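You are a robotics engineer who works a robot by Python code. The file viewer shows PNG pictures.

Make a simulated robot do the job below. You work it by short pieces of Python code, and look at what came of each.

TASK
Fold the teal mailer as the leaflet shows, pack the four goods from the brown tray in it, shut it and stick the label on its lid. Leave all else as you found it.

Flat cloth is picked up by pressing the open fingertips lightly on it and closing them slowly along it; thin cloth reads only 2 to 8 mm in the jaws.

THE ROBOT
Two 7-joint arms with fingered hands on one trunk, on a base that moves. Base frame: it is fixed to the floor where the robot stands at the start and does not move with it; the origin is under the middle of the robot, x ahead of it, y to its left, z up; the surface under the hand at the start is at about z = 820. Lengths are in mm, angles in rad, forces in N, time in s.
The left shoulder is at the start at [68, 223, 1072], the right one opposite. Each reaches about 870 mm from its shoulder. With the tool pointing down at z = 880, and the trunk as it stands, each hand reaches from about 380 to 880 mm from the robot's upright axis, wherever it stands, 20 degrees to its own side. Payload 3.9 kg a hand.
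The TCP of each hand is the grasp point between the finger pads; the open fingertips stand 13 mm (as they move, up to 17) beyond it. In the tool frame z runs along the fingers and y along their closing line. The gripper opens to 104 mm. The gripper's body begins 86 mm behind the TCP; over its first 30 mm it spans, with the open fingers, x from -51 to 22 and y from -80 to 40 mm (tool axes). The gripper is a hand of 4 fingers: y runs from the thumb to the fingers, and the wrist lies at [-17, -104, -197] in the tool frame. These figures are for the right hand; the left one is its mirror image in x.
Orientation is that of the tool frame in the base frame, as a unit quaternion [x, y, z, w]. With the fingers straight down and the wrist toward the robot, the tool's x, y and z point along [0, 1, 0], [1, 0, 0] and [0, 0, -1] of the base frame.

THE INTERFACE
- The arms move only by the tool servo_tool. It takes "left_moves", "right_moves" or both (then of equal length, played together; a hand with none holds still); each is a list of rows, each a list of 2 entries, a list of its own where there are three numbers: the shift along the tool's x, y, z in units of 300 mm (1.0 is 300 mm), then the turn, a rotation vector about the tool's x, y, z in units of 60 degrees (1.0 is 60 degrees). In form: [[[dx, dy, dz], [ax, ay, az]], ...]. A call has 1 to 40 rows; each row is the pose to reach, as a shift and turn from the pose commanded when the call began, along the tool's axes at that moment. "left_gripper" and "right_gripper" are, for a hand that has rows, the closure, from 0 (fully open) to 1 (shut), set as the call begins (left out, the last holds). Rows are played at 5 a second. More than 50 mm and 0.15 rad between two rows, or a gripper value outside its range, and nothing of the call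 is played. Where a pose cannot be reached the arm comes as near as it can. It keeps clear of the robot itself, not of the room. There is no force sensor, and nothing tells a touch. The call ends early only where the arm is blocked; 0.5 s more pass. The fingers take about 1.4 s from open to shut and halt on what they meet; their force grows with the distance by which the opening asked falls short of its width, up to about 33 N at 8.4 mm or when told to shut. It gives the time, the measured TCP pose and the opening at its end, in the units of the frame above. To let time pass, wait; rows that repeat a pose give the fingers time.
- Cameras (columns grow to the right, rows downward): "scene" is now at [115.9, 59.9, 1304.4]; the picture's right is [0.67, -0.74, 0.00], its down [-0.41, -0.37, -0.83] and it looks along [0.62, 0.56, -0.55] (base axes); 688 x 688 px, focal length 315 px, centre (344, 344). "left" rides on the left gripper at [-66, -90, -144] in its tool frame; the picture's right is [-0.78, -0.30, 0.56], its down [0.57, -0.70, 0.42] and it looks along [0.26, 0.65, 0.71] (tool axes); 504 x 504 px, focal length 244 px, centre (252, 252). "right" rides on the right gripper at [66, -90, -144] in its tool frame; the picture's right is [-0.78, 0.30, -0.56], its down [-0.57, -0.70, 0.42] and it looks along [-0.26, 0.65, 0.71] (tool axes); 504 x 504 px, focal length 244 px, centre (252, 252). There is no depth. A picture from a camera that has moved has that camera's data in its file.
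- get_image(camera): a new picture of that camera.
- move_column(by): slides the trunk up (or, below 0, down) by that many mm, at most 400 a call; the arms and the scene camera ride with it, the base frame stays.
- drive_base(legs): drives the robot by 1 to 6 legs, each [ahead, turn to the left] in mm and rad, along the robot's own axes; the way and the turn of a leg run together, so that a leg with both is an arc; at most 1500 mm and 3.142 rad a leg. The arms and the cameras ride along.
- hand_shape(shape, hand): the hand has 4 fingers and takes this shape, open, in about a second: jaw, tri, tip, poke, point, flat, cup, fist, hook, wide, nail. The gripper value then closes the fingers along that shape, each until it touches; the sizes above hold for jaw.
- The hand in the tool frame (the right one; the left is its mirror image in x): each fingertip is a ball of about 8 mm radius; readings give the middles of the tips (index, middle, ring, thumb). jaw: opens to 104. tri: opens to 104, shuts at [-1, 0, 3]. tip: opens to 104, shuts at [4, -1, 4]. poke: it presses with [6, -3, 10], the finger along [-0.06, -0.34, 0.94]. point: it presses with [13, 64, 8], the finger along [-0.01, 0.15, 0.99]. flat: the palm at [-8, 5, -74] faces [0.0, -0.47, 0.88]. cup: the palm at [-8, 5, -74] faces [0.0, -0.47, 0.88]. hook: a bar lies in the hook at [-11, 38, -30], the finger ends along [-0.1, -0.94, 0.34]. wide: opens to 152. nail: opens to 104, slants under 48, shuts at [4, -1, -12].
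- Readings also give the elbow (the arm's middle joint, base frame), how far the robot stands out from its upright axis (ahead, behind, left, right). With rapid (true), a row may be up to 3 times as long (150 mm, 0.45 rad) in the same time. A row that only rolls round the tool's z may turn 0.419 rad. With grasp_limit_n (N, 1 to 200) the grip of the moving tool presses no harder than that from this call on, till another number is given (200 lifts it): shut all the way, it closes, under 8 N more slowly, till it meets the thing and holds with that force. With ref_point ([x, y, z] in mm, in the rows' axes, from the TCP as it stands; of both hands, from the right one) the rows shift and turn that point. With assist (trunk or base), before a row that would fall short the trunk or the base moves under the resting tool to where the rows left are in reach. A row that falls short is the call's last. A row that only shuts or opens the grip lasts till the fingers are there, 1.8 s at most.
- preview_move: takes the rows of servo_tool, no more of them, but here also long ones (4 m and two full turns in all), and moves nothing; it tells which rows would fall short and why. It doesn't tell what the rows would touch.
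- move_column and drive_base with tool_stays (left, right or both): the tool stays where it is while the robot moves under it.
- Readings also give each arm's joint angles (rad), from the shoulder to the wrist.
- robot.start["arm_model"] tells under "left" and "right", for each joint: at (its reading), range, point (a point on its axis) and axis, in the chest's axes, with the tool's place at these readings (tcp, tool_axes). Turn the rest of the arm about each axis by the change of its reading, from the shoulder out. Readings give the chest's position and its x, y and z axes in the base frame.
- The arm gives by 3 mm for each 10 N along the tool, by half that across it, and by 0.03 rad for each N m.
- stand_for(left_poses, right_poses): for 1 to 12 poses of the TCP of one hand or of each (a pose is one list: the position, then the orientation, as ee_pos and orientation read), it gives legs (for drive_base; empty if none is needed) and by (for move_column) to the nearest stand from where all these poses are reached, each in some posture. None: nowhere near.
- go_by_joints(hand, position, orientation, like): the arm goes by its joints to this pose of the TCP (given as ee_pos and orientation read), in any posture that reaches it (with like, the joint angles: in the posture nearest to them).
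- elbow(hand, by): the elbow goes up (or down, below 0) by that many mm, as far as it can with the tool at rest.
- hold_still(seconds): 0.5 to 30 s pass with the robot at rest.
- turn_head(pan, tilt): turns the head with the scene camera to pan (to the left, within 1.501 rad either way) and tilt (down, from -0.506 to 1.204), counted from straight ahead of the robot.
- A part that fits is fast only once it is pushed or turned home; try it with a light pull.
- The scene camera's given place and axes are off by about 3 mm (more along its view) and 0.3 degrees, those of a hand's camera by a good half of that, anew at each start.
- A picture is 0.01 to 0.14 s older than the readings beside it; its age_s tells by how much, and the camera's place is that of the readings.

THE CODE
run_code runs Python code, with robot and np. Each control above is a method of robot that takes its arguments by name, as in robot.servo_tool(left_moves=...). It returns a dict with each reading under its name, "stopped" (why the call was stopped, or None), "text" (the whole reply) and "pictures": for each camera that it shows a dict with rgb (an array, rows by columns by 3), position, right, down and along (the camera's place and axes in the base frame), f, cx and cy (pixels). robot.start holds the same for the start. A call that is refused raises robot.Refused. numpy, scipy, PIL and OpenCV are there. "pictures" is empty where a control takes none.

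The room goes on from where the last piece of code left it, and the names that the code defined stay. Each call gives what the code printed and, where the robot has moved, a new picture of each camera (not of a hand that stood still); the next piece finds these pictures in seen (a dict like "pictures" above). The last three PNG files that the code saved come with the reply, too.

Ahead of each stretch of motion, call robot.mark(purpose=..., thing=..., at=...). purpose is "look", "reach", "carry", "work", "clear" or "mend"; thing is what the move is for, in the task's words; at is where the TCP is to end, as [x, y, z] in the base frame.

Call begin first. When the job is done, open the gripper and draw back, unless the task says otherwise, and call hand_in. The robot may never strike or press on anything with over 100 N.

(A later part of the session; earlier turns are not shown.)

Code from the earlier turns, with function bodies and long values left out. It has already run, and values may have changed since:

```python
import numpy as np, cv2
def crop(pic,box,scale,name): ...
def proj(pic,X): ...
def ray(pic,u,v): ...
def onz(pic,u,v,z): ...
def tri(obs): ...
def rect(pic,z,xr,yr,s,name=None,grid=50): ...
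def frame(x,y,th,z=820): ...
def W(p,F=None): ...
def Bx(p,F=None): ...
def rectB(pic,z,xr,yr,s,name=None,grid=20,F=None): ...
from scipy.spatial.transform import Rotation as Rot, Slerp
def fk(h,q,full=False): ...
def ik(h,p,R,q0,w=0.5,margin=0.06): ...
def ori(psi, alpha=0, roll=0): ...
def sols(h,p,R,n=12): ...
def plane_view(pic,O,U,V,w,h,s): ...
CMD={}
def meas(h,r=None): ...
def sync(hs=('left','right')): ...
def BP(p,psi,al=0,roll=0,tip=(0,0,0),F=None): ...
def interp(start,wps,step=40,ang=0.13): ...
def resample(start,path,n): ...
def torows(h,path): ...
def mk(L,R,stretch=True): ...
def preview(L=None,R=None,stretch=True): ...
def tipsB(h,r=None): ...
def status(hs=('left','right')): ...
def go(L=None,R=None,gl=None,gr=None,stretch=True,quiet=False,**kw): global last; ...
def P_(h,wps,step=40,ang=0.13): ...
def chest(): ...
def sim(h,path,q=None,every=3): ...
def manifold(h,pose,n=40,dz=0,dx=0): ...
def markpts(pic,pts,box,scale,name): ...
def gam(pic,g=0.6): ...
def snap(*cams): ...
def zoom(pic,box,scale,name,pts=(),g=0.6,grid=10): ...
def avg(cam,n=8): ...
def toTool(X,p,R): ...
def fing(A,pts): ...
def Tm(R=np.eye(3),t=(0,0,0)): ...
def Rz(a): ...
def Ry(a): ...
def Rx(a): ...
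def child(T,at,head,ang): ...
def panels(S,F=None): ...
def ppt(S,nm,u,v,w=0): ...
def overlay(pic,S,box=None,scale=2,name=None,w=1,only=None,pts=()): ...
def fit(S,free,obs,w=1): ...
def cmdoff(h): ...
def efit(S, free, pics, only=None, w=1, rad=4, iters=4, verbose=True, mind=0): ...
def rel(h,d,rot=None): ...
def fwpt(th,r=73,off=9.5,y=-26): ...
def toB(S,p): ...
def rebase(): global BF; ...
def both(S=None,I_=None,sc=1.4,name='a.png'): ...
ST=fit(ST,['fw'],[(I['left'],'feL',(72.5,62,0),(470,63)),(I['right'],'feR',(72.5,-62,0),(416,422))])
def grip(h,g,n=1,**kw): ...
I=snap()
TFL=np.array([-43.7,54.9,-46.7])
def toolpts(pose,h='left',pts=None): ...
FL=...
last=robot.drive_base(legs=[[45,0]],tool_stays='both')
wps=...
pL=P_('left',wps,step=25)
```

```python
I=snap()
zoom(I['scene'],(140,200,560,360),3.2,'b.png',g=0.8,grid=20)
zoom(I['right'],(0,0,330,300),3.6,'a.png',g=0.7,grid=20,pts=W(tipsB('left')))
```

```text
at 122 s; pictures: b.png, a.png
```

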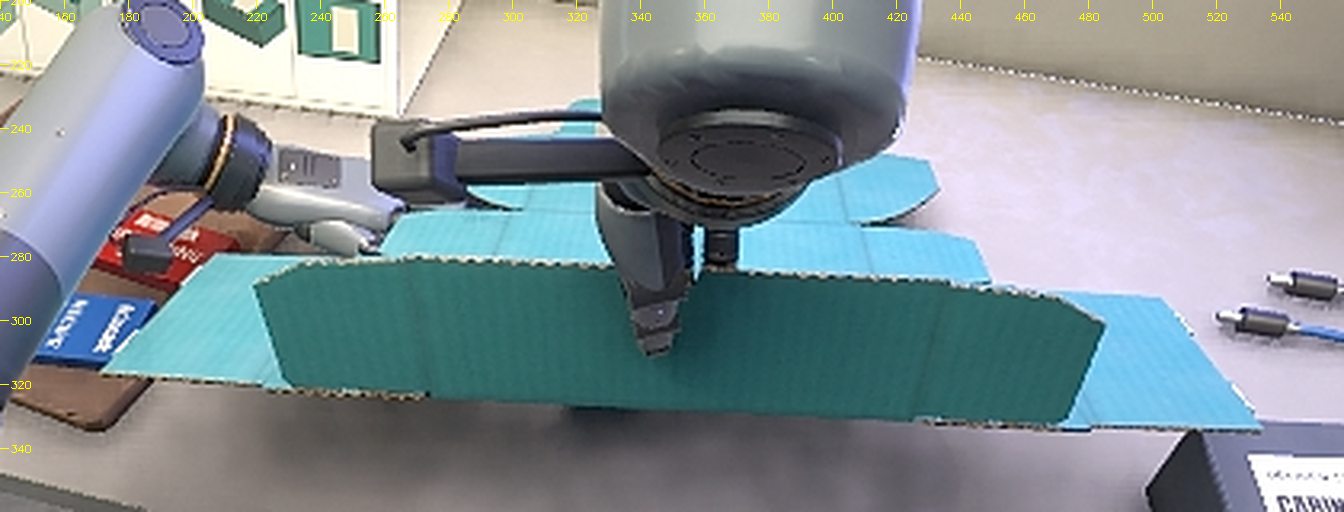

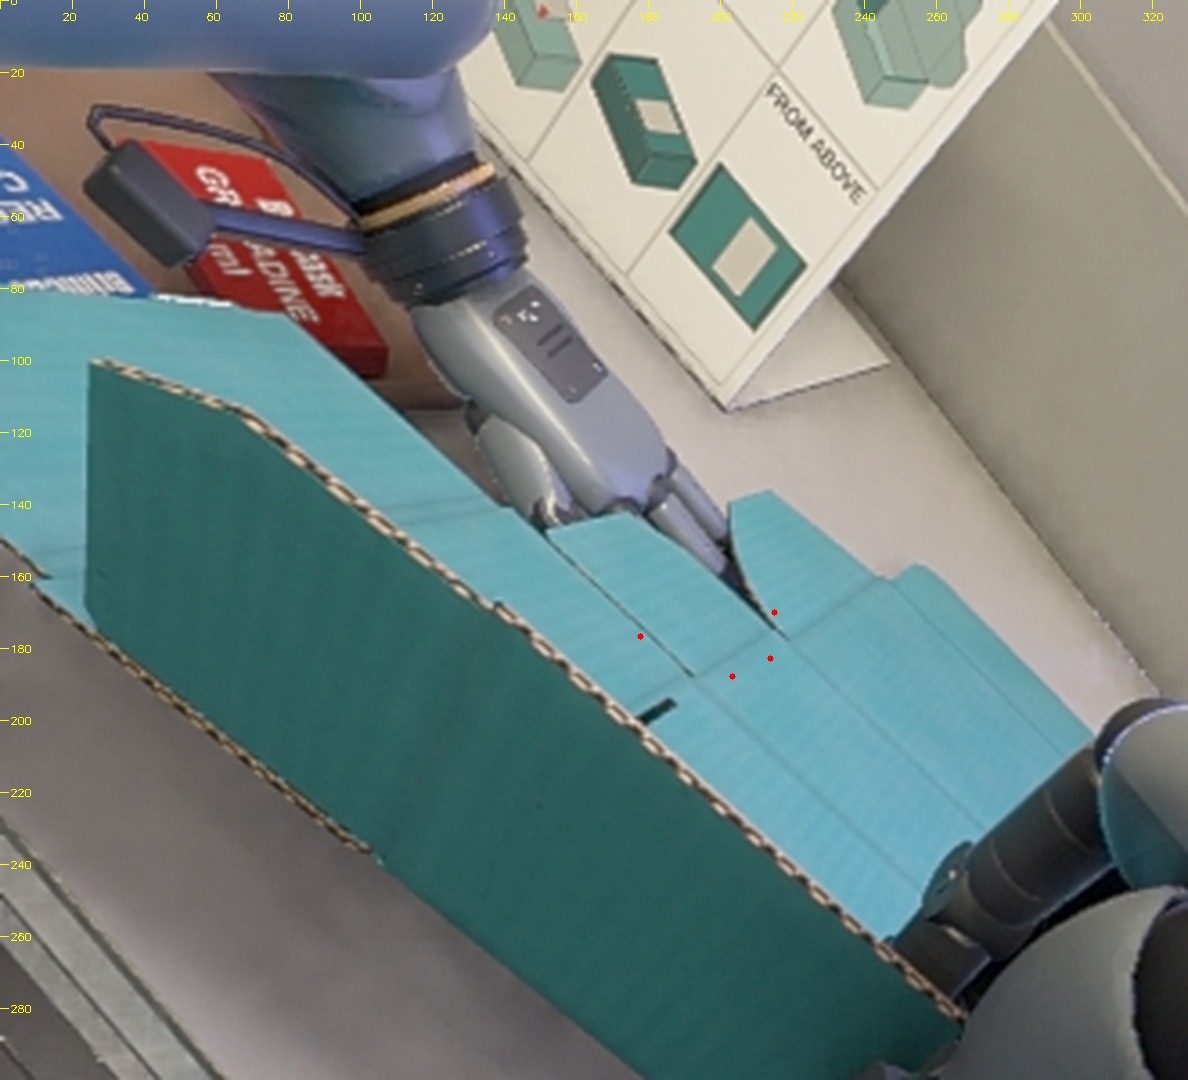

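```python
Lc,Sc,Rc_=I['left'],I['scene'],I['right']
S=dict(ST);S.update(x=17,z=110,ry=19,bw=1,lid=2,fw=80,th=-6)
obs=[(Sc,'s2L',(79,71),(172,316)),(Sc,'s2L',(79,-71),(207,279.5)),(Sc,'s2R',(79,-71),(533.5,333.5)),(Sc,'s2R',(79,71),(502.5,293)),(Sc,'dR',(72.5,62),(433.5,259.5)),(Sc,'dR',(72.5,117),(429,250)),(Sc,'feR',(72.5,-62),(485,300)),(Sc,'feL',(72.5,62),(219,289)),
(Rc_,'dL',(72.5,-62),(202.5,139.5)),(Rc_,'dL',(72.5,-117),(214,136)),(Rc_,'beL',(72.5,-62),(177,143)),(Rc_,'sL',(0,-78),(192.5,187.5)),(Rc_,'s2L',(79,-71),(79,87.5)),(Rc_,'bw',(81,117.5),(216,175)),(Rc_,'lid',(149,109.5),(246.5,160))]
S=fit(S,['x','y','z','th','ry','rx','bw','lid','fw'],obs)
for nm,u,v in (('bw',0,117),('bw',81,117),('lid',70,110),('lid',149,110),('tuck',75,85),('tuck',75,-85),('beL',72,-5),('beL',72,-62),('dL',72,-62),('dL',72,-117),('s2L',79,-71),('s2L',79,71),('s2R',79,-71),('base',-77,0)): print(nm,u,v,Bx(ppt(S,nm,u,v)).round())
```

```text
{'x': np.float64(14.0), 'y': np.float64(-8.5), 'z': np.float64(112.0), 'th': np.float64(-8.3), 'ry': np.float64(19.5), 'rx': np.float64(-0.4), 'bw': np.float64(2.3), 'lid': np.float64(1.3), 'fw': np.float64(77.6)} res [1.9, -1.0, 3.1, 0.4, 0.9, -0.5, 0.2, -0.1, 1.5, 0.3, 2.5, 0.5, -0.3, 0.9, 1.1, -0.2, -1.0, -0.4, -0.2, -0.4, -3.3, -1.4, -1.1, -1.1, 0.6, -0.3, -0.7, -1.1, -0.7, -0.4]
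bw 0 117 [102.  97.  87.]
bw 81 117 [179.  86.  63.]
lid 70 110 [245.  69.  44.]
lid 149 110 [320.  58.  22.]
tuck 75 85 [388.  23.   2.]
tuck 75 -85 [ 363. -146.    3.]
beL 72 -5 [118. 168.  85.]
beL 72 -62 [171. 160.  68.]
dL 72 -62 [247. 141.  45.]
dL 72 -117 [300. 133.  30.]
s2L 79 -71 [121. 266.  88.]
s2L 79 71 [-11. 285. 135.]
s2R 79 -71 [ -93. -283.  138.]
base -77 0 [-58.   2. 139.]
at 122 s; pictures: none, as the robot has not moved
```

```python
robot.mark(purpose='carry',thing='the teal mailer',at=W((-77,10,54)).round().tolist())
pR=P_('right',[BP((-63,9,130),-4,0),BP((-74,10,75),-7,3),BP((-77,10,54),-7,4)+(8,)],step=20)
preview(None,pR)
go(None,pR)
I=snap()
```

```text
every row is in reach
right fingertips at the last pose, as now bent (base frame): [[540.0, 427.0, 870.0], [541.0, 409.0, 870.0], [541.0, 390.0, 874.0], [525.0, 419.0, 870.0]]
right tcpB [-77.3  11.7  54.8] errB [-0.3  1.7  0.8] rot [-0.003 -0.003  0.005] w 0.0 q [2.089, 0.553, -1.927, 2.107, -2.086, 1.107, -1.004] elbowB [-191. -227.  492.]
   tipsB [[-69.7, 17.4, 52.5], [-72.9, 0.2, 51.2], [-76.9, -19.1, 56.4], [-85.2, 14.4, 52.0]] tool [[6.5, 6.7, 2.8], [-10.9, 5.5, 4.0], [-30.6, 4.1, -1.2], [1.7, -8.3, 2.2]]
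at 124 s; pictures: scene, right
```

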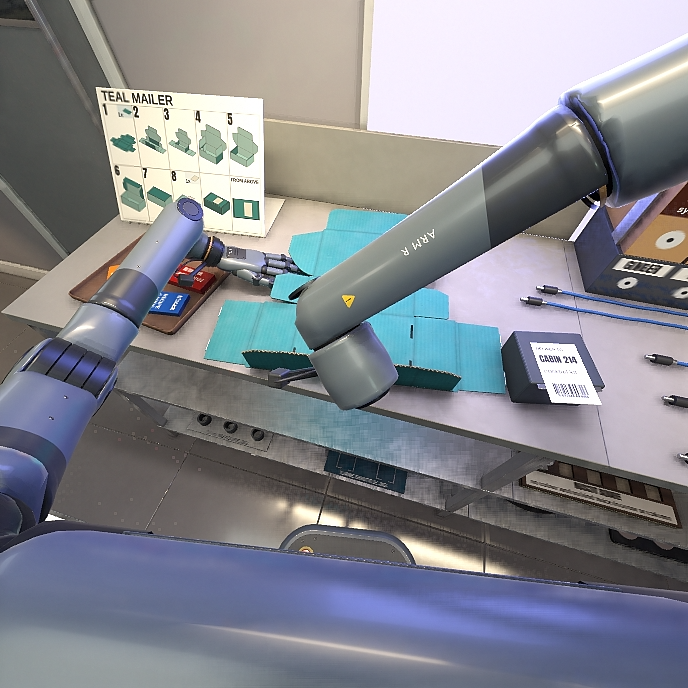

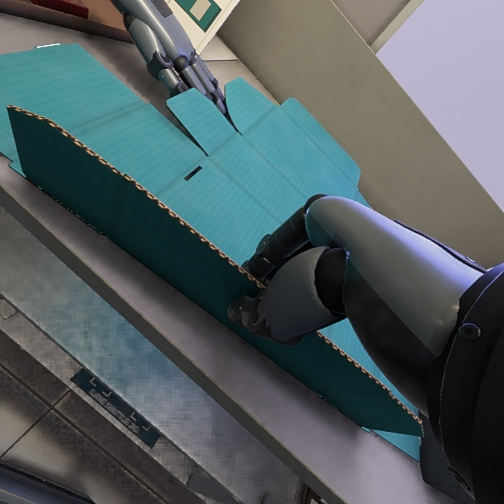

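```python
zoom(I['scene'],(170,190,530,410),3.5,'b.png',g=0.8,grid=20,pts=W(tipsB('left')))
zoom(I['right'],(0,0,380,240),3.4,'a.png',g=0.7,grid=20,pts=W(tipsB('left')))
zoom(I['left'],(120,0,504,300),3.2,'c.png',g=0.7,grid=20,pts=W(tipsB('left')))
```

```text
at 124 s; pictures: b.png, a.png, c.png
```

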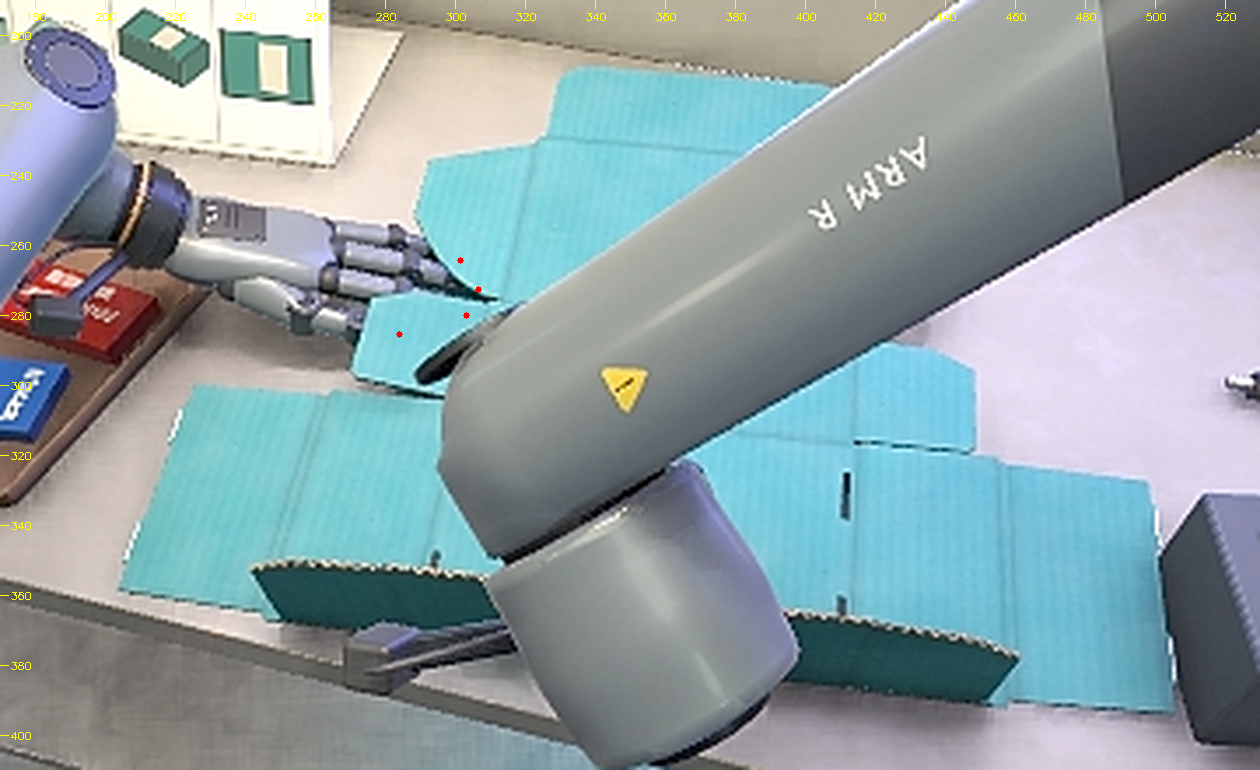

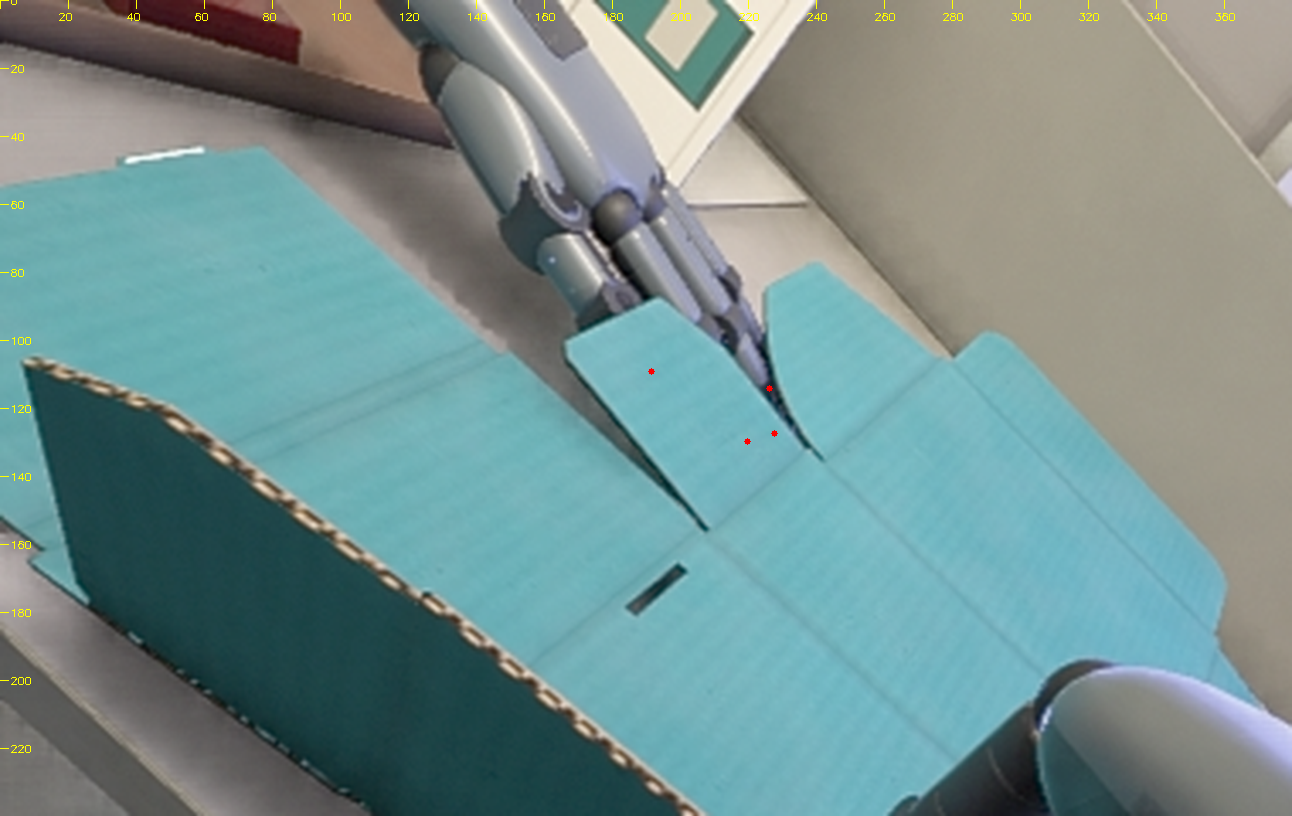

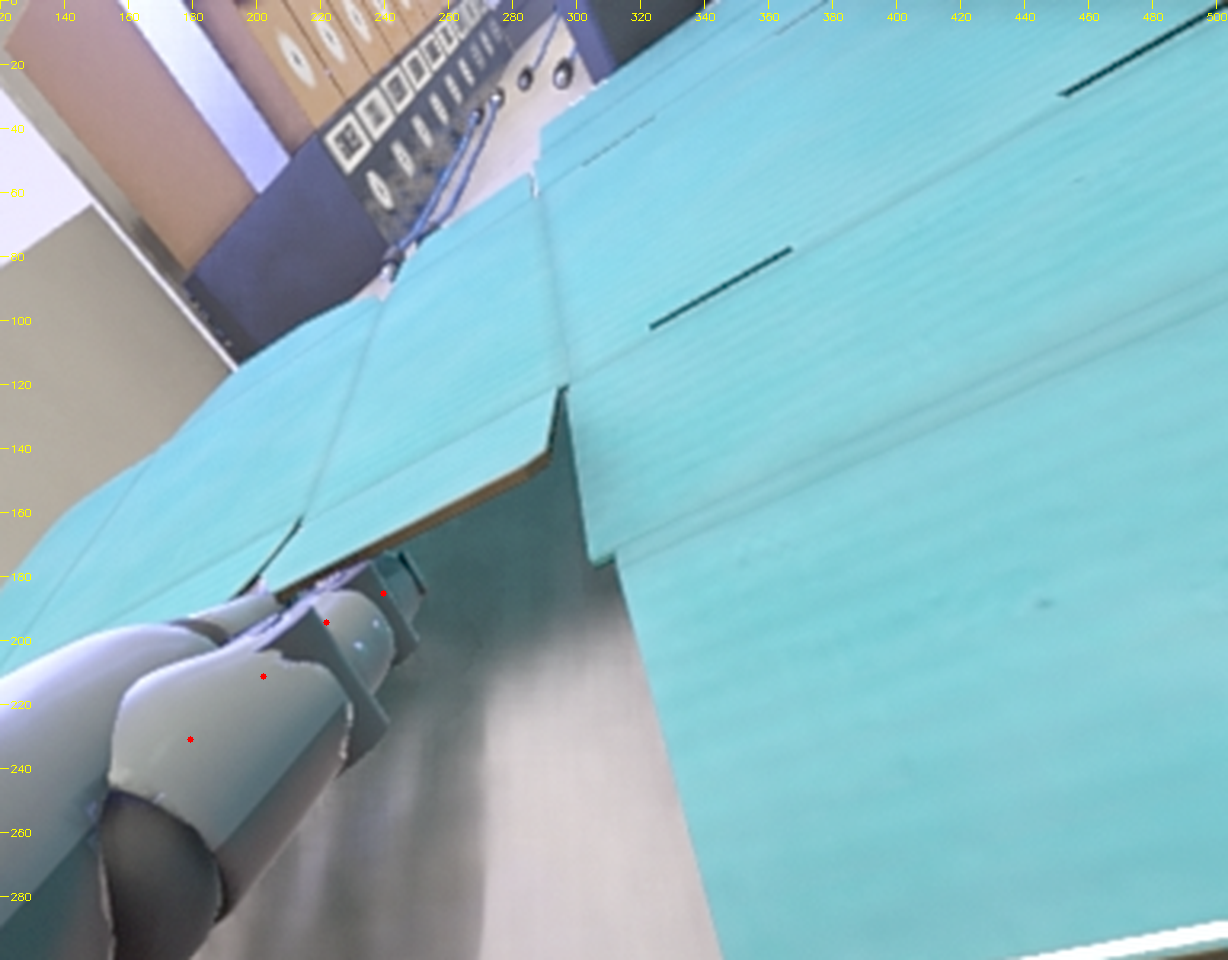

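```python
Lc,Sc,Rc_=I['left'],I['scene'],I['right']
S=dict(ST);S.update(x=0,y=-10,z=10,ry=-7,bw=1,lid=0,fw=80,th=-14,beL=10)
obs=[(Sc,'s2L',(79,71),(204,358.5)),(Sc,'s2L',(79,-71),(225,300)),(Sc,'s2R',(79,-71),(505,393)),(Sc,'s2R',(79,71),(498,327.5)),(Sc,'feR',(72.5,-62),(461,377)),(Sc,'feL',(72.5,62),(242,352)),(Sc,'dL',(72.5,-117),(292.5,235.5)),(Sc,'sR',(0,78),(414,317)),
(Rc_,'dL',(72.5,-62),(225,86)),(Rc_,'dL',(72.5,-117),(240,77)),(Rc_,'beL',(72.5,-62),(194,87.5)),(Rc_,'sL',(0,-78),(208,156)),(Rc_,'s2L',(79,-71),(78,43.5)),(Rc_,'bw',(81,117.5),(238,131.5)),(Rc_,'lid',(149,109.5),(279,105.5)),(Lc,'sL',(0,-78),(298,120)),(Lc,'base',(56,114),(323,102)),(Lc,'bw',(81,117.5),(213,162))]
S=fit(S,['x','y','z','th','ry','rx','bw','lid','fw','beL','sL','sR','dL'],obs)
for nm,u,v in (('bw',0,117),('bw',0,-117),('bw',81,117),('lid',70,110),('lid',149,110),('tuck',75,85),('tuck',75,-85),('beL',72,-5),('beL',72,-62),('dL',72,-62),('dL',72,-117),('s2L',79,-71),('s2L',79,71),('s2R',79,-71),('base',-77,119),('base',-77,-119)): print(nm,u,v,Bx(ppt(S,nm,u,v)).round())
```

```text
{'x': np.float64(0.2), 'y': np.float64(-14.1), 'z': np.float64(12.5), 'th': np.float64(-12.3), 'ry': np.float64(-6.6), 'rx': np.float64(-0.1), 'bw': np.float64(2.8), 'lid': np.float64(-2.0), 'fw': np.float64(87.9), 'beL': np.float64(10.1), 'sL': np.float64(0.1), 'sR': np.float64(0.3), 'dL': np.float64(0.1)} res [1.8, -1.7, 3.5, -0.5, 0.8, 0.6, 0.4, 0.5, 0.8, 0.7, 0.8, -0.6, 2.4, 0.8, 1.5, -0.3, -1.2, -1.3, -0.4, -0.2, -0.7, -0.4, -0.9, -1.5, 0.1, -0.4, 0.5, -1.0, -1.0, -1.1, -0.5, 0.4, 1.4, -0.1, 0.8, 0.5]
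bw 0 117 [100.  84.  22.]
bw 0 -117 [  50. -145.   23.]
bw 81 117 [178.  67.  35.]
lid 70 110 [244.  45.  44.]
lid 149 110 [321.  29.  55.]
tuck 75 85 [388. -12.  64.]
tuck 75 -85 [ 352. -178.   65.]
beL 72 -5 [118. 153.  35.]
beL 72 -62 [173. 141.  44.]
dL 72 -62 [252. 117.  43.]
dL 72 -117 [305. 105.  50.]
s2L 79 -71 [130. 251.  21.]
s2L 79 71 [ -8. 281.   5.]
s2R 79 -71 [-130. -279.    7.]
base -77 119 [-49. 118.   4.]
base -77 -119 [-100. -114.    5.]
at 124 s; pictures: none, as the robot has not moved
```

```python
ST.update(x=0.2,y=-14.1,th=-12.3);rebase();ST['fw']=86
TFL=np.array([-42,55.5,-47])
robot.mark(purpose='reach',thing="the mailer's back wall",at=BP((143,100,33),-86,22,tip=TFL)[0].round().tolist())
pL=P_('left',[BP((128,170,33),-77,21,tip=TFL),BP((143,100,33),-86,22,tip=TFL)],step=14)
print(toolpts(pL[-1],'left',FL))
pR=P_('right',[rel('right',(0,0,-5))],step=3)
preview(pL,pR,False)
go(pL,pR,stretch=False)
I=snap()
zoom(I['right'],(0,0,380,240),3.4,'a.png',g=0.7,grid=20,pts=W(tipsB('left')))
```

```text
{'cam': [107.0, 269.0, 68.0], 'wrist': [188.0, 308.0, 112.0], 'palm': [189.0, 160.0, 39.0], 'th': [141.0, 100.0, 32.0], 'ix': [172.0, 57.0, 27.0], 'mid': [201.0, 47.0, 26.0], 'ring': [227.0, 59.0, 27.0]}
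left hand would fall short: row 7, 8 (row 7: the arm is stretched; short by 7.0 mm and 0.017 rad; the last pose is in reach with the trunk moved by -50.0 mm; with assist the robot looks for a place from which the rows are in reach)
left fingertips at the last pose, as now bent (base frame): [[782.0, 478.0, 847.0], [811.0, 470.0, 846.0], [838.0, 483.0, 847.0], [753.0, 521.0, 853.0]]
right fingertips at the last pose, as now bent (base frame): [[540.0, 427.0, 866.0], [540.0, 409.0, 865.0], [541.0, 390.0, 870.0], [525.0, 419.0, 865.0]]
STOP None clock: 126.0
left_ee_pos: [781.6, 577.6, 789.2]
left_orientation: [0.979, 0.073, 0.015, 0.191]
left_grip_width: 0.0
left_shape: flat
left_fingertips: [[-16.7, 96.4, -24.9], [11.7, 105.8, -18.9], [39.0, 97.2, -24.1], [-40.7, 56.1, -47.0]]
left_joint angles: [1.089, 0.415, -0.284, 0.351, 1.648, -1.494, -1.684]
left_elbow: [457.2, 654.4, 1057.7]
left hand out of reach, approached as far as the arm can: row 7 (row 7: the arm is stretched; short by 7.0 mm and 0.017 rad)
right_ee_pos: [532.7, 419.9, 874.2]
right_orientation: [0.656, 0.754, 0.028, 0.026]
right_grip_width: 0.0
right_shape: jaw
right_fingertips: [[6.9, 5.1, 2.3], [-10.7, 4.7, 2.9], [-30.6, 4.1, -1.2], [0.2, -8.6, 2.6]]
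right_joint angles: [2.091, 0.555, -1.923, 2.107, -2.084, 1.108, -1.005]
right_elbow: [481.5, 161.6, 1312.7]
left joints allow a turn about the tool's z of: [0.0, 0.0]
right joints allow a turn about the tool's z of: [5.236, -2.618]
trunk travel left (down, up): [-596.0, 344.0]
robot x, y, heading: [124.8, 350.8, 0.086]
stands out: [726.0, 242.0, 392.0, 295.0]
chest position: [122.1, 349.9, 1140.1]
chest axes: [[0.9962, 0.0869, 0.0011], [-0.0869, 0.9962, -0.0003], [-0.0011, 0.0002, 1.0]]
head pan, tilt: [0.098, 0.949]
left tcpB [174.7 154.6 -30.8] errB [-7.8 17.9  0.6] rot [-0.001 -0.002  0.036] w 0.0 q [1.089, 0.415, -0.284, 0.351, 1.648, -1.494, -1.684] elbowB [-146.  245.  238.]
   tipsB [[166.5, 73.3, 28.5], [195.9, 65.4, 26.5], [222.0, 78.2, 28.1], [137.8, 116.2, 33.8]] tool [[-16.7, 96.4, -24.9], [11.7, 105.8, -18.9], [39.0, 97.2, -24.1], [-40.7, 56.1, -47.0]]
right tcpB [-80.8   7.9  54.2] errB [-0.2  0.8  5.2] rot [-0.002 -0.007  0.003] w 0.0 q [2.091, 0.555, -1.923, 2.107, -2.084, 1.108, -1.005] elbowB [-143. -248.  493.]
   tipsB [[-76.2, 15.3, 52.3], [-74.9, -2.3, 51.7], [-73.9, -22.2, 55.8], [-89.2, 7.3, 51.0]] tool [[6.9, 5.1, 2.3], [-10.7, 4.7, 2.9], [-30.6, 4.1, -1.2], [0.2, -8.6, 2.6]]
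at 126 s; pictures: scene, left, a.png
```

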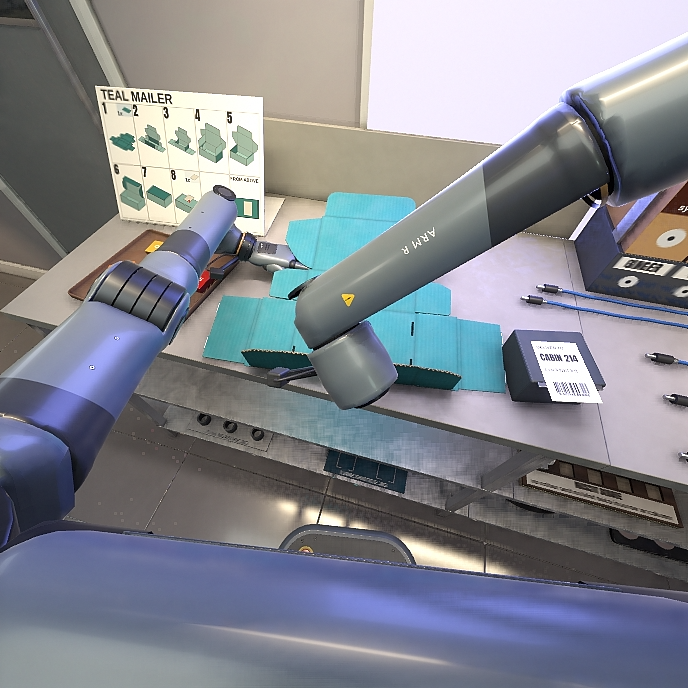

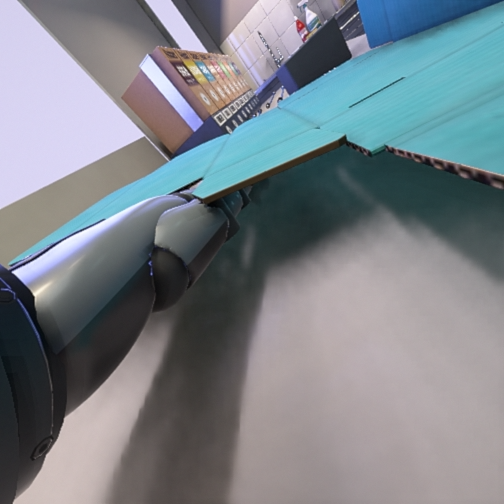

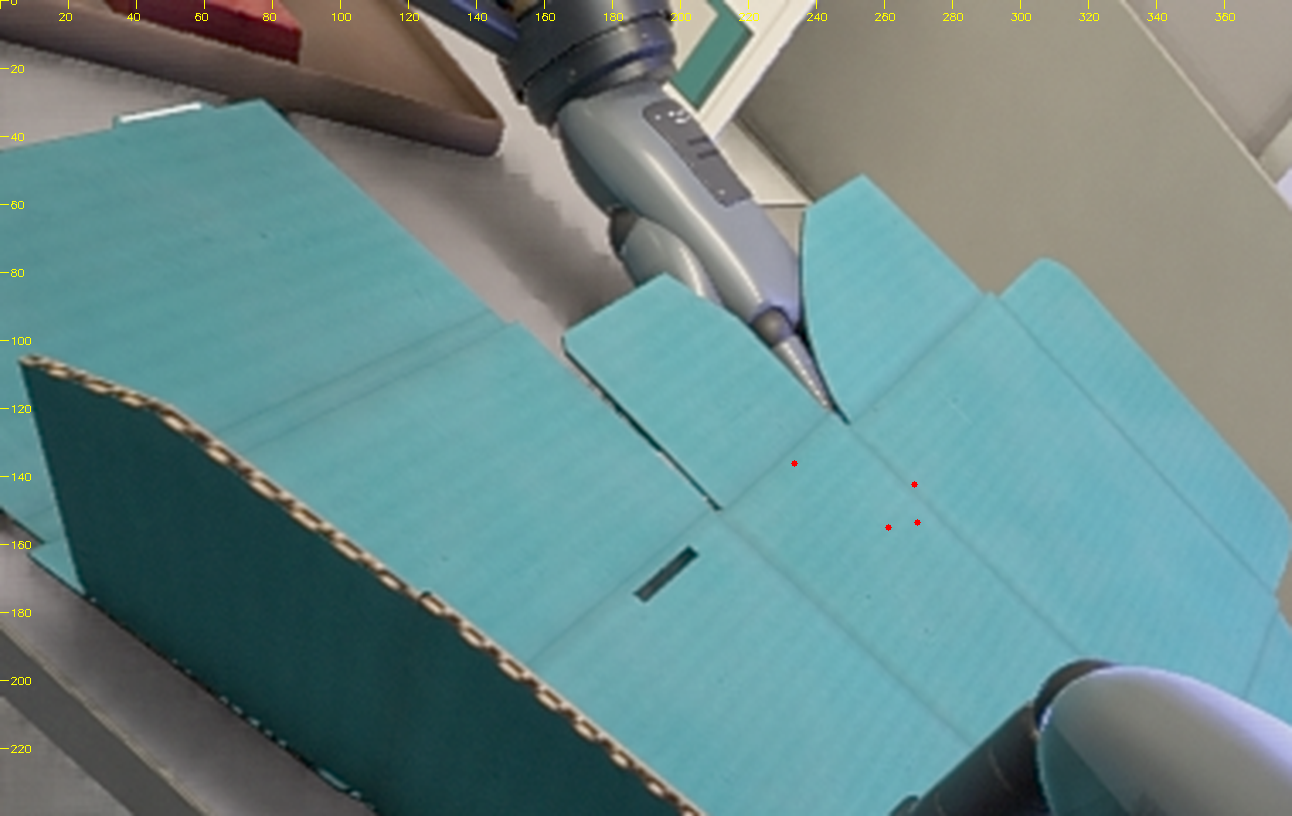

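```python
def okp(L=None,R=None,stretch=True):
    paths,n=mk(L,R,stretch)
    if n>40: paths={h:resample(CMD[h],v,40) for h,v in paths.items()}
    t=robot.preview_move(**{h+'_moves':torows(h,v) for h,v in paths.items()})['text']
    if 'every row is in reach' in t: return True
    print(t);return False
def run(L=None,R=None,stretch=True,**kw):
    assert okp(L,R,stretch),'preview failed'
    assert go(L,R,stretch=stretch,**kw),'stopped'
def resync(h):
    p,R=meas(h);CMD[h]=(p+cmdoff(h).mean(0),R)
for h in('left','right'): resync(h);print(h,Bx(CMD[h][0]).round(1))
robot.mark(purpose='clear',thing="the mailer's front wall",at=W((-50,-130,170)).round().tolist())
run(None,[rel('right',(0,0,4))],gr=0.55,grasp_limit_n=200,quiet=True)
MFR=np.array([-11.7,105.8,-18.9])
hold=BP((-8,-55,9),88,8,tip=MFR);pre=BP((-5,-110,130),80,5,tip=MFR)
print(toolpts(hold,'right',FL));print(toolpts(pre,'right',FL))
for pz in (pre,hold):
    m=manifold('right',pz,30)
    for x in sorted([x for x in m if x[1][5]<0 and x[1][4]>0],key=lambda x:-x[0])[:3]: print(round(x[0],2),x[1].round(2),x[2].round())
```

```text
left [174.5 154.3 -31.5]
right [-79.6   7.2  48.3]
{'cam': [-93.0, -263.0, 106.0], 'wrist': [-11.0, -288.0, 156.0], 'palm': [-15.0, -162.0, 50.0], 'th': [-65.0, -107.0, 29.0], 'ix': [-37.0, -65.0, 13.0], 'mid': [-8.0, -55.0, 9.0], 'ring': [19.0, -65.0, 13.0]}
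{'cam': [-117.0, -299.0, 238.0], 'wrist': [-39.0, -332.0, 289.0], 'palm': [-27.0, -213.0, 176.0], 'th': [-69.0, -153.0, 153.0], 'ix': [-35.0, -116.0, 135.0], 'mid': [-5.0, -110.0, 130.0], 'ring': [20.0, -124.0, 134.0]}
0.26 [ 1.95  1.66 -2.09  2.25  2.37 -0.62 -0.95] [-297. -511.  447.]
0.24 [ 0.35  1.45 -0.34  2.27  1.9  -1.   -0.62] [-323. -541.  295.]
0.24 [ 0.44  1.53 -0.44  2.27  1.96 -0.93 -0.65] [-321. -542.  319.]
0.47 [ 0.16  0.63 -0.27  2.04  1.31 -1.43 -0.86] [-330. -423.   90.]
0.46 [ 0.24  0.87 -0.42  2.05  1.47 -1.21 -0.83] [-313. -470.  138.]
0.45 [ 1.17  1.35 -1.53  2.06  2.14 -0.54 -1.03] [-226. -498.  339.]
at 127 s; pictures: scene, right
```

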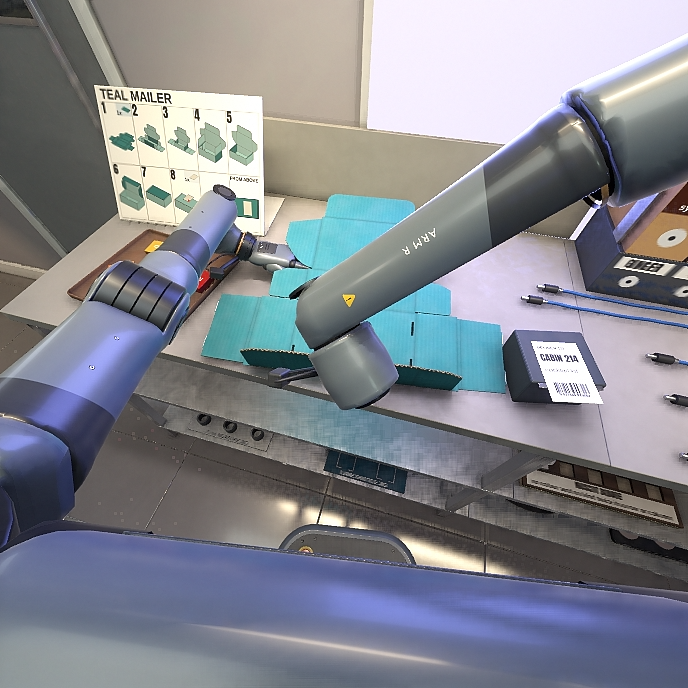

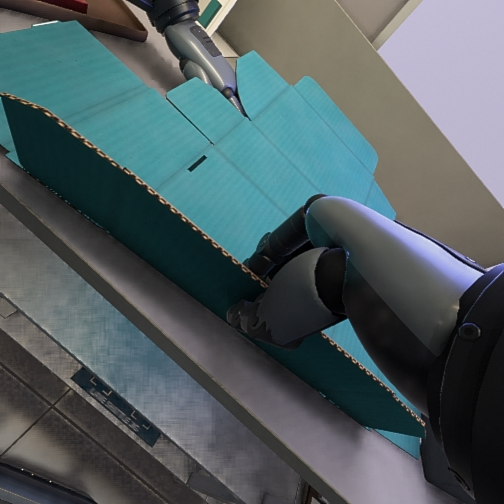

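```python
status(['right'])
pre=BP((-5,-120,140),82,5,tip=MFR)
m=manifold('right',pre,40)
c=sorted([x for x in m if x[1][5]>0 and x[1][6]>0 and x[1][2]<0],key=lambda x:-x[0])[:5]
for x in c: print(round(x[0],2),x[1].round(2),x[2].round())
pR=P_('right',[rel('right',(2,0,70)),BP((-40,-90,190),25,5)],step=35)
run(None,pR)
q0=np.array(last['right_joint angles']);cc,Rc=chest()
for x in c[:3]:
    print('to',x[1].round(2))
    for t in np.linspace(0,1,6):
        p,R=fk('right',q0+(x[1]-q0)*t);print('   ',toolpts((Rc@p+cc,Rc@R),'right',{'tcp':(0,0,0),'cam':(66,-90,-144)}))
```

```text
right tcpB [-79.8   6.8  52.6] errB [-0.2 -0.5  0.3] rot [-0.002  0.004 -0.   ] w 2.0 q [2.089, 0.557, -1.925, 2.108, -2.08, 1.107, -1.007] elbowB [-141. -249.  491.]
   tipsB [[-72.4, 14.9, 48.9], [-71.8, -3.8, 49.3], [-70.9, -22.5, 53.2], [-90.6, 5.9, 48.5]] tool [[7.4, 7.9, 4.3], [-11.3, 6.7, 3.8], [-30.0, 6.1, -0.1], [0.2, -11.1, 3.3]]
0.65 [ 0.27  1.11 -0.18  1.86 -1.37  1.35  2.18] [-313. -513.  203.]
0.63 [ 0.36  1.37 -0.41  1.88 -1.14  1.14  2.1 ] [-314. -535.  270.]
0.63 [ 0.26  1.08 -0.15  1.86 -1.39  1.38  2.18] [-313. -509.  195.]
0.62 [ 0.42  1.44 -0.51  1.89 -1.07  1.07  2.07] [-313. -538.  291.]
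0.6 [ 0.54  1.54 -0.69  1.91 -0.96  0.99  2.01] [-312. -540.  321.]
right tcpB [-39.9 -91.5 191.1] errB [ 0.1 -1.5  1.1] rot [0.005 0.005 0.002] w 46.1 q [2.288, 1.36, -2.056, 2.276, -1.765, 0.728, -2.04] elbowB [-255. -450.  520.]
   tipsB [[-16.0, -69.4, 189.4], [-6.7, -88.6, 189.8], [1.5, -107.1, 193.4], [-68.9, -104.7, 185.6]] tool [[9.8, 30.7, 4.4], [-11.5, 31.0, 3.9], [-31.7, 31.0, 0.1], [0.3, -32.2, 2.8]]
to [ 0.27  1.11 -0.18  1.86 -1.37  1.35  2.18]
    {'tcp': [-40.0, -92.0, 192.0], 'cam': [-160.0, -77.0, 328.0]}
    {'tcp': [-39.0, -35.0, 189.0], 'cam': [-85.0, -47.0, 365.0]}
    {'tcp': [-12.0, -20.0, 194.0], 'cam': [-6.0, -102.0, 357.0]}
    {'tcp': [16.0, -61.0, 180.0], 'cam': [6.0, -200.0, 297.0]}
    {'tcp': [11.0, -139.0, 144.0], 'cam': [-54.0, -274.0, 246.0]}
    {'tcp': [-31.0, -223.0, 116.0], 'cam': [-111.0, -315.0, 251.0]}
to [ 0.36  1.37 -0.41  1.88 -1.14  1.14  2.1 ]
    {'tcp': [-40.0, -92.0, 192.0], 'cam': [-160.0, -77.0, 328.0]}
    {'tcp': [-36.0, -46.0, 191.0], 'cam': [-77.0, -63.0, 367.0]}
    {'tcp': [-4.0, -46.0, 192.0], 'cam': [4.0, -136.0, 351.0]}
    {'tcp': [22.0, -95.0, 170.0], 'cam': [7.0, -237.0, 283.0]}
    {'tcp': [9.0, -164.0, 133.0], 'cam': [-59.0, -297.0, 236.0]}
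    {'tcp': [-31.0, -223.0, 116.0], 'cam': [-111.0, -315.0, 251.0]}
to [ 0.26  1.08 -0.15  1.86 -1.39  1.38  2.18]
    {'tcp': [-40.0, -92.0, 192.0], 'cam': [-160.0, -77.0, 328.0]}
    {'tcp': [-39.0, -34.0, 188.0], 'cam': [-86.0, -45.0, 364.0]}
    {'tcp': [-14.0, -17.0, 195.0], 'cam': [-8.0, -97.0, 358.0]}
    {'tcp': [15.0, -57.0, 181.0], 'cam': [6.0, -195.0, 300.0]}
    {'tcp': [11.0, -135.0, 146.0], 'cam': [-54.0, -271.0, 248.0]}
    {'tcp': [-31.0, -223.0, 116.0], 'cam': [-111.0, -315.0, 251.0]}
at 129 s; pictures: scene, right
```

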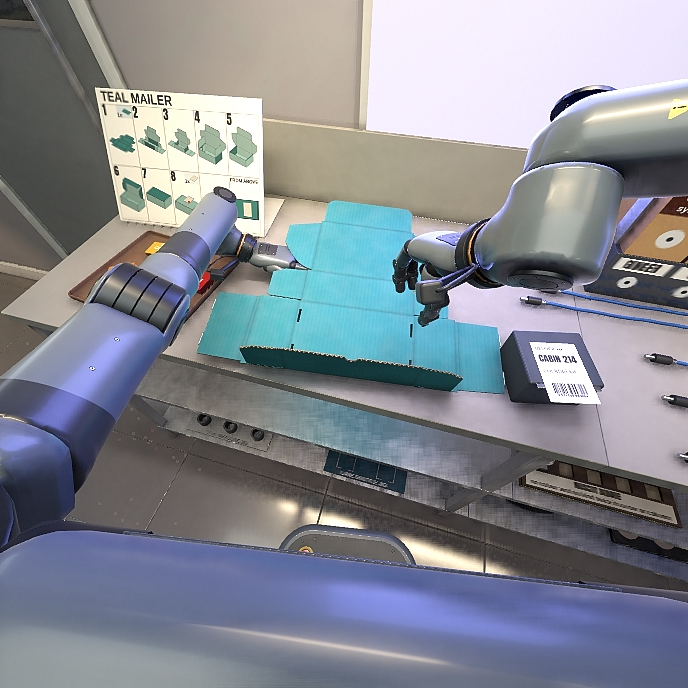

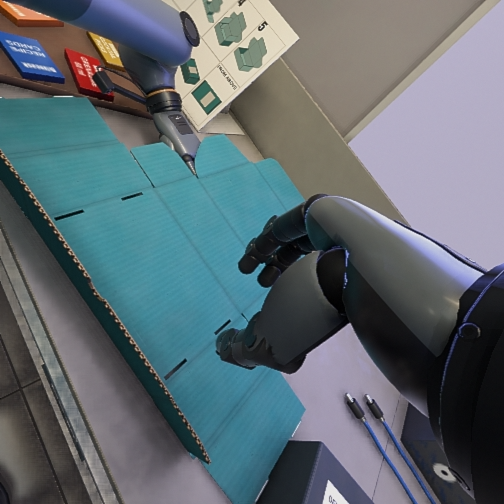

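```python
def quat(R): return Rot.from_matrix(R).as_quat().tolist()
pre=BP((-2,-110,165),84,5,tip=MFR)
robot.mark(purpose='reach',thing="the mailer's base",at=hold[0].round().tolist())
last=robot.go_by_joints(hand='right',position=pre[0].tolist(),orientation=quat(pre[1]),like=[0.7,1.4,-0.85,1.92,-0.9,0.95,2.0])
print(last['stopped']);CMD['right']=pre
last=robot.hand_shape(shape='flat',hand='right')
status();print(cmdoff('right').mean(0).round(1))
I=snap()
```

```text
None
left tcpB [174.5 155.  -31.5] errB [-0.   0.7  0. ] rot [0.004 0.001 0.002] w 0.0 q [1.079, 0.403, -0.225, 0.358, 1.585, -1.497, -1.682] elbowB [-147.  247.  234.]
   tipsB [[166.4, 73.5, 27.5], [195.8, 65.6, 25.5], [221.9, 78.4, 27.1], [137.6, 116.3, 33.0]] tool [[-16.7, 96.4, -24.9], [11.7, 105.8, -18.9], [39.0, 97.2, -24.1], [-40.7, 56.1, -47.0]]
right tcpB [ -24.6 -211.8  137. ] errB [-0.1  0.1  0. ] rot [-0.001  0.003  0.001] w 95.9 q [0.716, 1.552, -0.827, 1.894, -0.899, 1.016, 1.998] elbowB [-299. -534.  339.]
   tipsB [[-31.3, -121.3, 163.4], [-3.8, -115.7, 157.2], [22.8, -128.2, 161.5], [-66.1, -158.2, 186.3]] tool [[16.1, 91.3, -18.6], [-10.7, 99.2, -11.8], [-38.5, 89.9, -16.9], [46.9, 53.1, -44.8]]
[ 0.1 -0.4  0.1]
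at 135 s; pictures: scene, right
```

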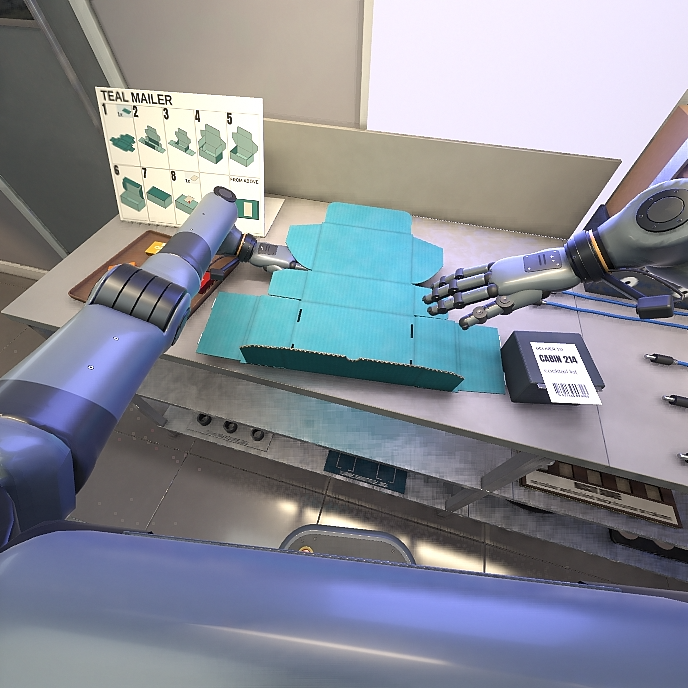

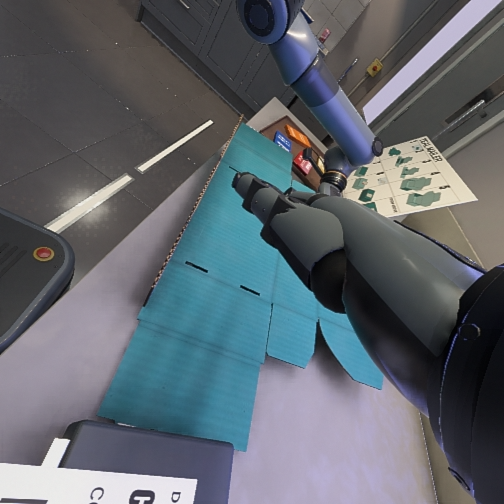

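```python
S=dict(ST);S.update(x=0,y=0,z=18,ry=-9,rx=3,bw=3,lid=0,fw=84)
Lc,Sc,Rc_=I['left'],I['scene'],I['right']
obs=[(Sc,'s2L',(79,71),(197,353)),(Sc,'s2L',(79,-71),(217,293.5)),(Sc,'s2R',(79,-71),(504,393.5)),(Sc,'s2R',(79,71),(498,328)),(Sc,'feR',(72.5,-62),(463,377)),(Sc,'feL',(72.5,62),(240,347)),(Sc,'dL',(72.5,-117),(290,225)),(Sc,'dR',(72.5,117),(442,247)),(Sc,'lid',(149,109.5),(322,224)),(Sc,'sL',(0,-78),(301,301)),
(Rc_,'s2R',(79,-71),(99,416)),(Rc_,'s2R',(79,71),(247,451)),(Rc_,'dR',(72.5,117),(381,389))]
S=fit(S,['x','y','z','th','ry','rx','bw','fw','sR'],obs)
S=efit(S,['x','y','z','th','ry','rx','bw','sR','sL'],[Sc,Rc_],only=['sL','sR','s2L','s2R','tuck','dL','dR','beL','beR'],rad=4)
overlay(Sc,S,(170,180,520,420),3.5,'c.png')
for nm,u,v in (('bw',0,117),('bw',0,-117),('bw',81,117),('s2L',79,-71),('s2L',79,71),('s2R',79,-71),('s2R',79,71),('base',-77,119),('base',-77,-119),('base',0,-55)): print(nm,u,v,Bx(ppt(S,nm,u,v)).round())
```

```text
{'x': np.float64(-5.6), 'y': np.float64(-1.4), 'z': np.float64(24.2), 'th': np.float64(1.5), 'ry': np.float64(-8.2), 'rx': np.float64(5.3), 'bw': np.float64(0.7), 'fw': np.float64(93.0), 'sR': np.float64(2.8)} res [0.3, 0.6, 2.9, -1.8, 0.5, 0.2, -1.7, -0.1, 2.0, 0.4, 2.2, 0.0, -0.3, 2.3, 0.4, 2.0, 0.2, -2.1, 0.3, -0.8, -0.6, -0.5, 0.8, -1.4, 0.7, -1.9]
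{'x': -4.3, 'y': -0.6, 'z': 24.5, 'th': 0.9, 'ry': -8.7, 'rx': 5.5, 'bw': -0.1, 'sR': 2.3, 'sL': -2.6} n 208 med 0.47
bw 0 117 [ 68. 117.  48.]
bw 0 -117 [  75. -116.   26.]
bw 81 117 [148. 118.  61.]
s2L 79 -71 [ 58. 287.  56.]
s2L 79 71 [-82. 284.  35.]
s2R 79 -71 [ -67. -288.   -6.]
s2R 79 71 [  74. -286.   16.]
base -77 119 [-84. 116.  25.]
base -77 -119 [ -77. -120.    2.]
base 0 -55 [ -3. -55.  20.]
at 135 s; pictures: c.png
```

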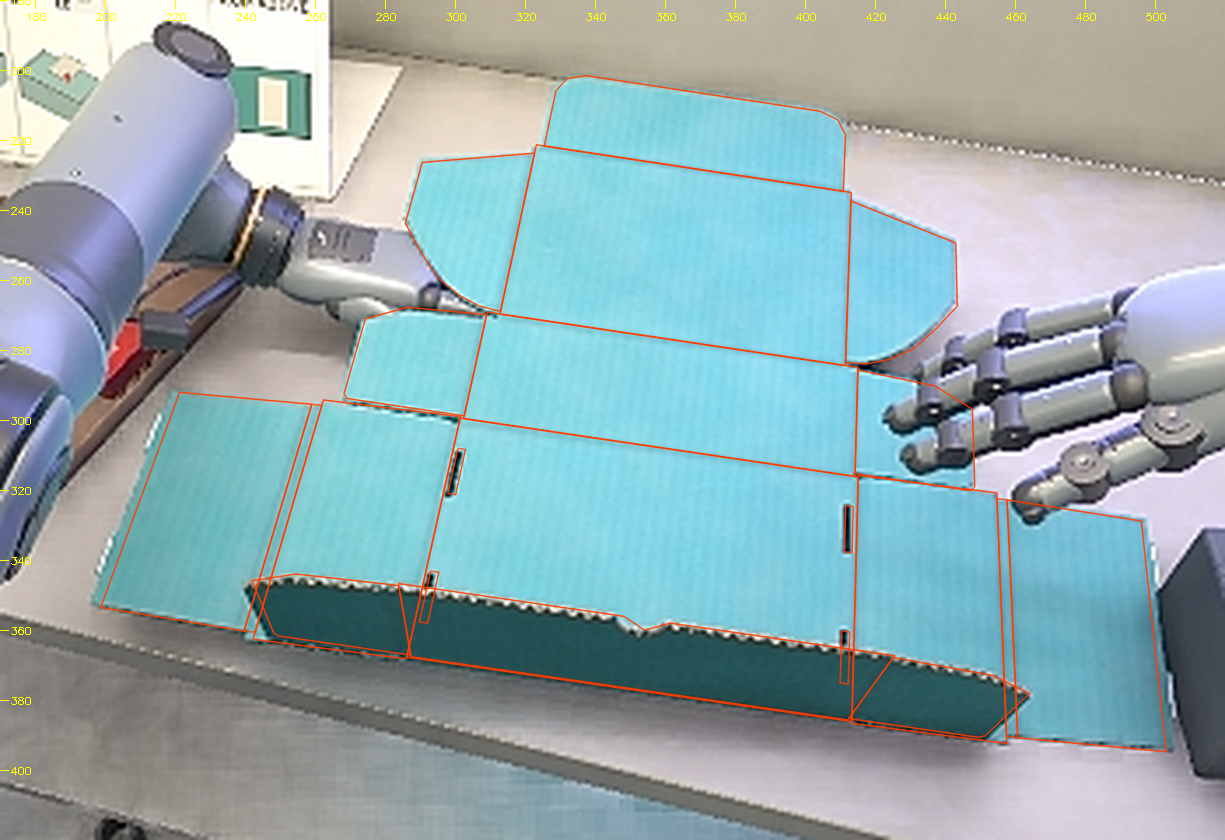

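```python
pR=P_('right',[BP((-6,-25,60),88,13,tip=MFR),BP((-7,-12,30),88,14,tip=MFR)+(15,),BP((-7,-12,2),88,14,tip=MFR)+(7,)],step=30)
print(toolpts(pR[-1],'right',FL))
run(None,pR,gr=0.0)
print(cmdoff('right').round(1))
I=snap()
```

```text
{'cam': [-92.0, -229.0, 76.0], 'wrist': [-10.0, -259.0, 124.0], 'palm': [-15.0, -123.0, 31.0], 'th': [-64.0, -66.0, 17.0], 'ix': [-36.0, -23.0, 5.0], 'mid': [-7.0, -12.0, 2.0], 'ring': [20.0, -23.0, 5.0]}
STOP stopped in row 11 (right hand): the arm was blocked; the commanded pose is now the measured one clock: 137.3
left_ee_pos: [779.1, 576.9, 790.7]
left_orientation: [0.979, 0.074, 0.017, 0.19]
left_grip_width: 0.0
left_shape: flat
left_fingertips: [[-16.7, 96.4, -24.9], [11.7, 105.8, -18.9], [39.0, 97.2, -24.1], [-40.7, 56.1, -47.0]]
left_joint angles: [1.079, 0.403, -0.225, 0.358, 1.585, -1.497, -1.684]
left_elbow: [454.2, 652.0, 1057.2]
right_ee_pos: [601.3, 305.0, 807.5]
right_orientation: [-0.003, 0.992, 0.124, 0.009]
right_grip_width: 95.9
right_shape: flat
right_fingertips: [[15.4, 95.1, -23.5], [-10.9, 105.3, -18.7], [-39.8, 96.4, -24.0], [40.5, 56.1, -47.2]]
right_joint angles: [0.618, 1.107, -1.005, 1.686, -1.047, 0.777, 1.805]
right_elbow: [382.8, -85.4, 1042.4]
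right joints allow a turn about the tool's z of: [0.524, -6.283]
trunk travel left (down, up): [-597.0, 343.0]
robot x, y, heading: [124.5, 350.8, 0.084]
stands out: [725.0, 242.0, 392.0, 526.0]
chest position: [119.6, 349.4, 1144.1]
chest axes: [[0.9963, 0.0858, 0.0036], [-0.0858, 0.9963, -0.0005], [-0.0036, 0.0002, 1.0]]
head pan, tilt: [0.098, 0.949]
stopped in row 11 (right hand): the arm was blocked; the commanded pose is now the measured one
right tcpB [ -17.3 -109.9  -12.5] errB [ 4.8 -0.3 29.4] rot [ 0.004 -0.019 -0.005] w 95.9 q [0.618, 1.107, -1.005, 1.686, -1.047, 0.777, 1.805] elbowB [-253. -490.  222.]
   tipsB [[-30.1, -22.9, 33.4], [-3.3, -12.9, 31.7], [25.1, -24.0, 35.2], [-57.1, -65.5, 46.3]] tool [[15.4, 95.1, -23.5], [-10.9, 105.3, -18.7], [-39.8, 96.4, -24.0], [40.5, 56.1, -47.2]]
Traceback (most recent call last):
  File "code74", line 4, in <module>
    run(None,pR,gr=0.0)
    ~~~^^^^^^^^^^^^^^^^
  File "code70", line 10, in run
    assert go(L,R,stretch=stretch,**kw),'stopped'
           ~~^^^^^^^^^^^^^^^^^^^^^^^^^^
AssertionError: stopped
at 137 s; pictures: scene, right
```

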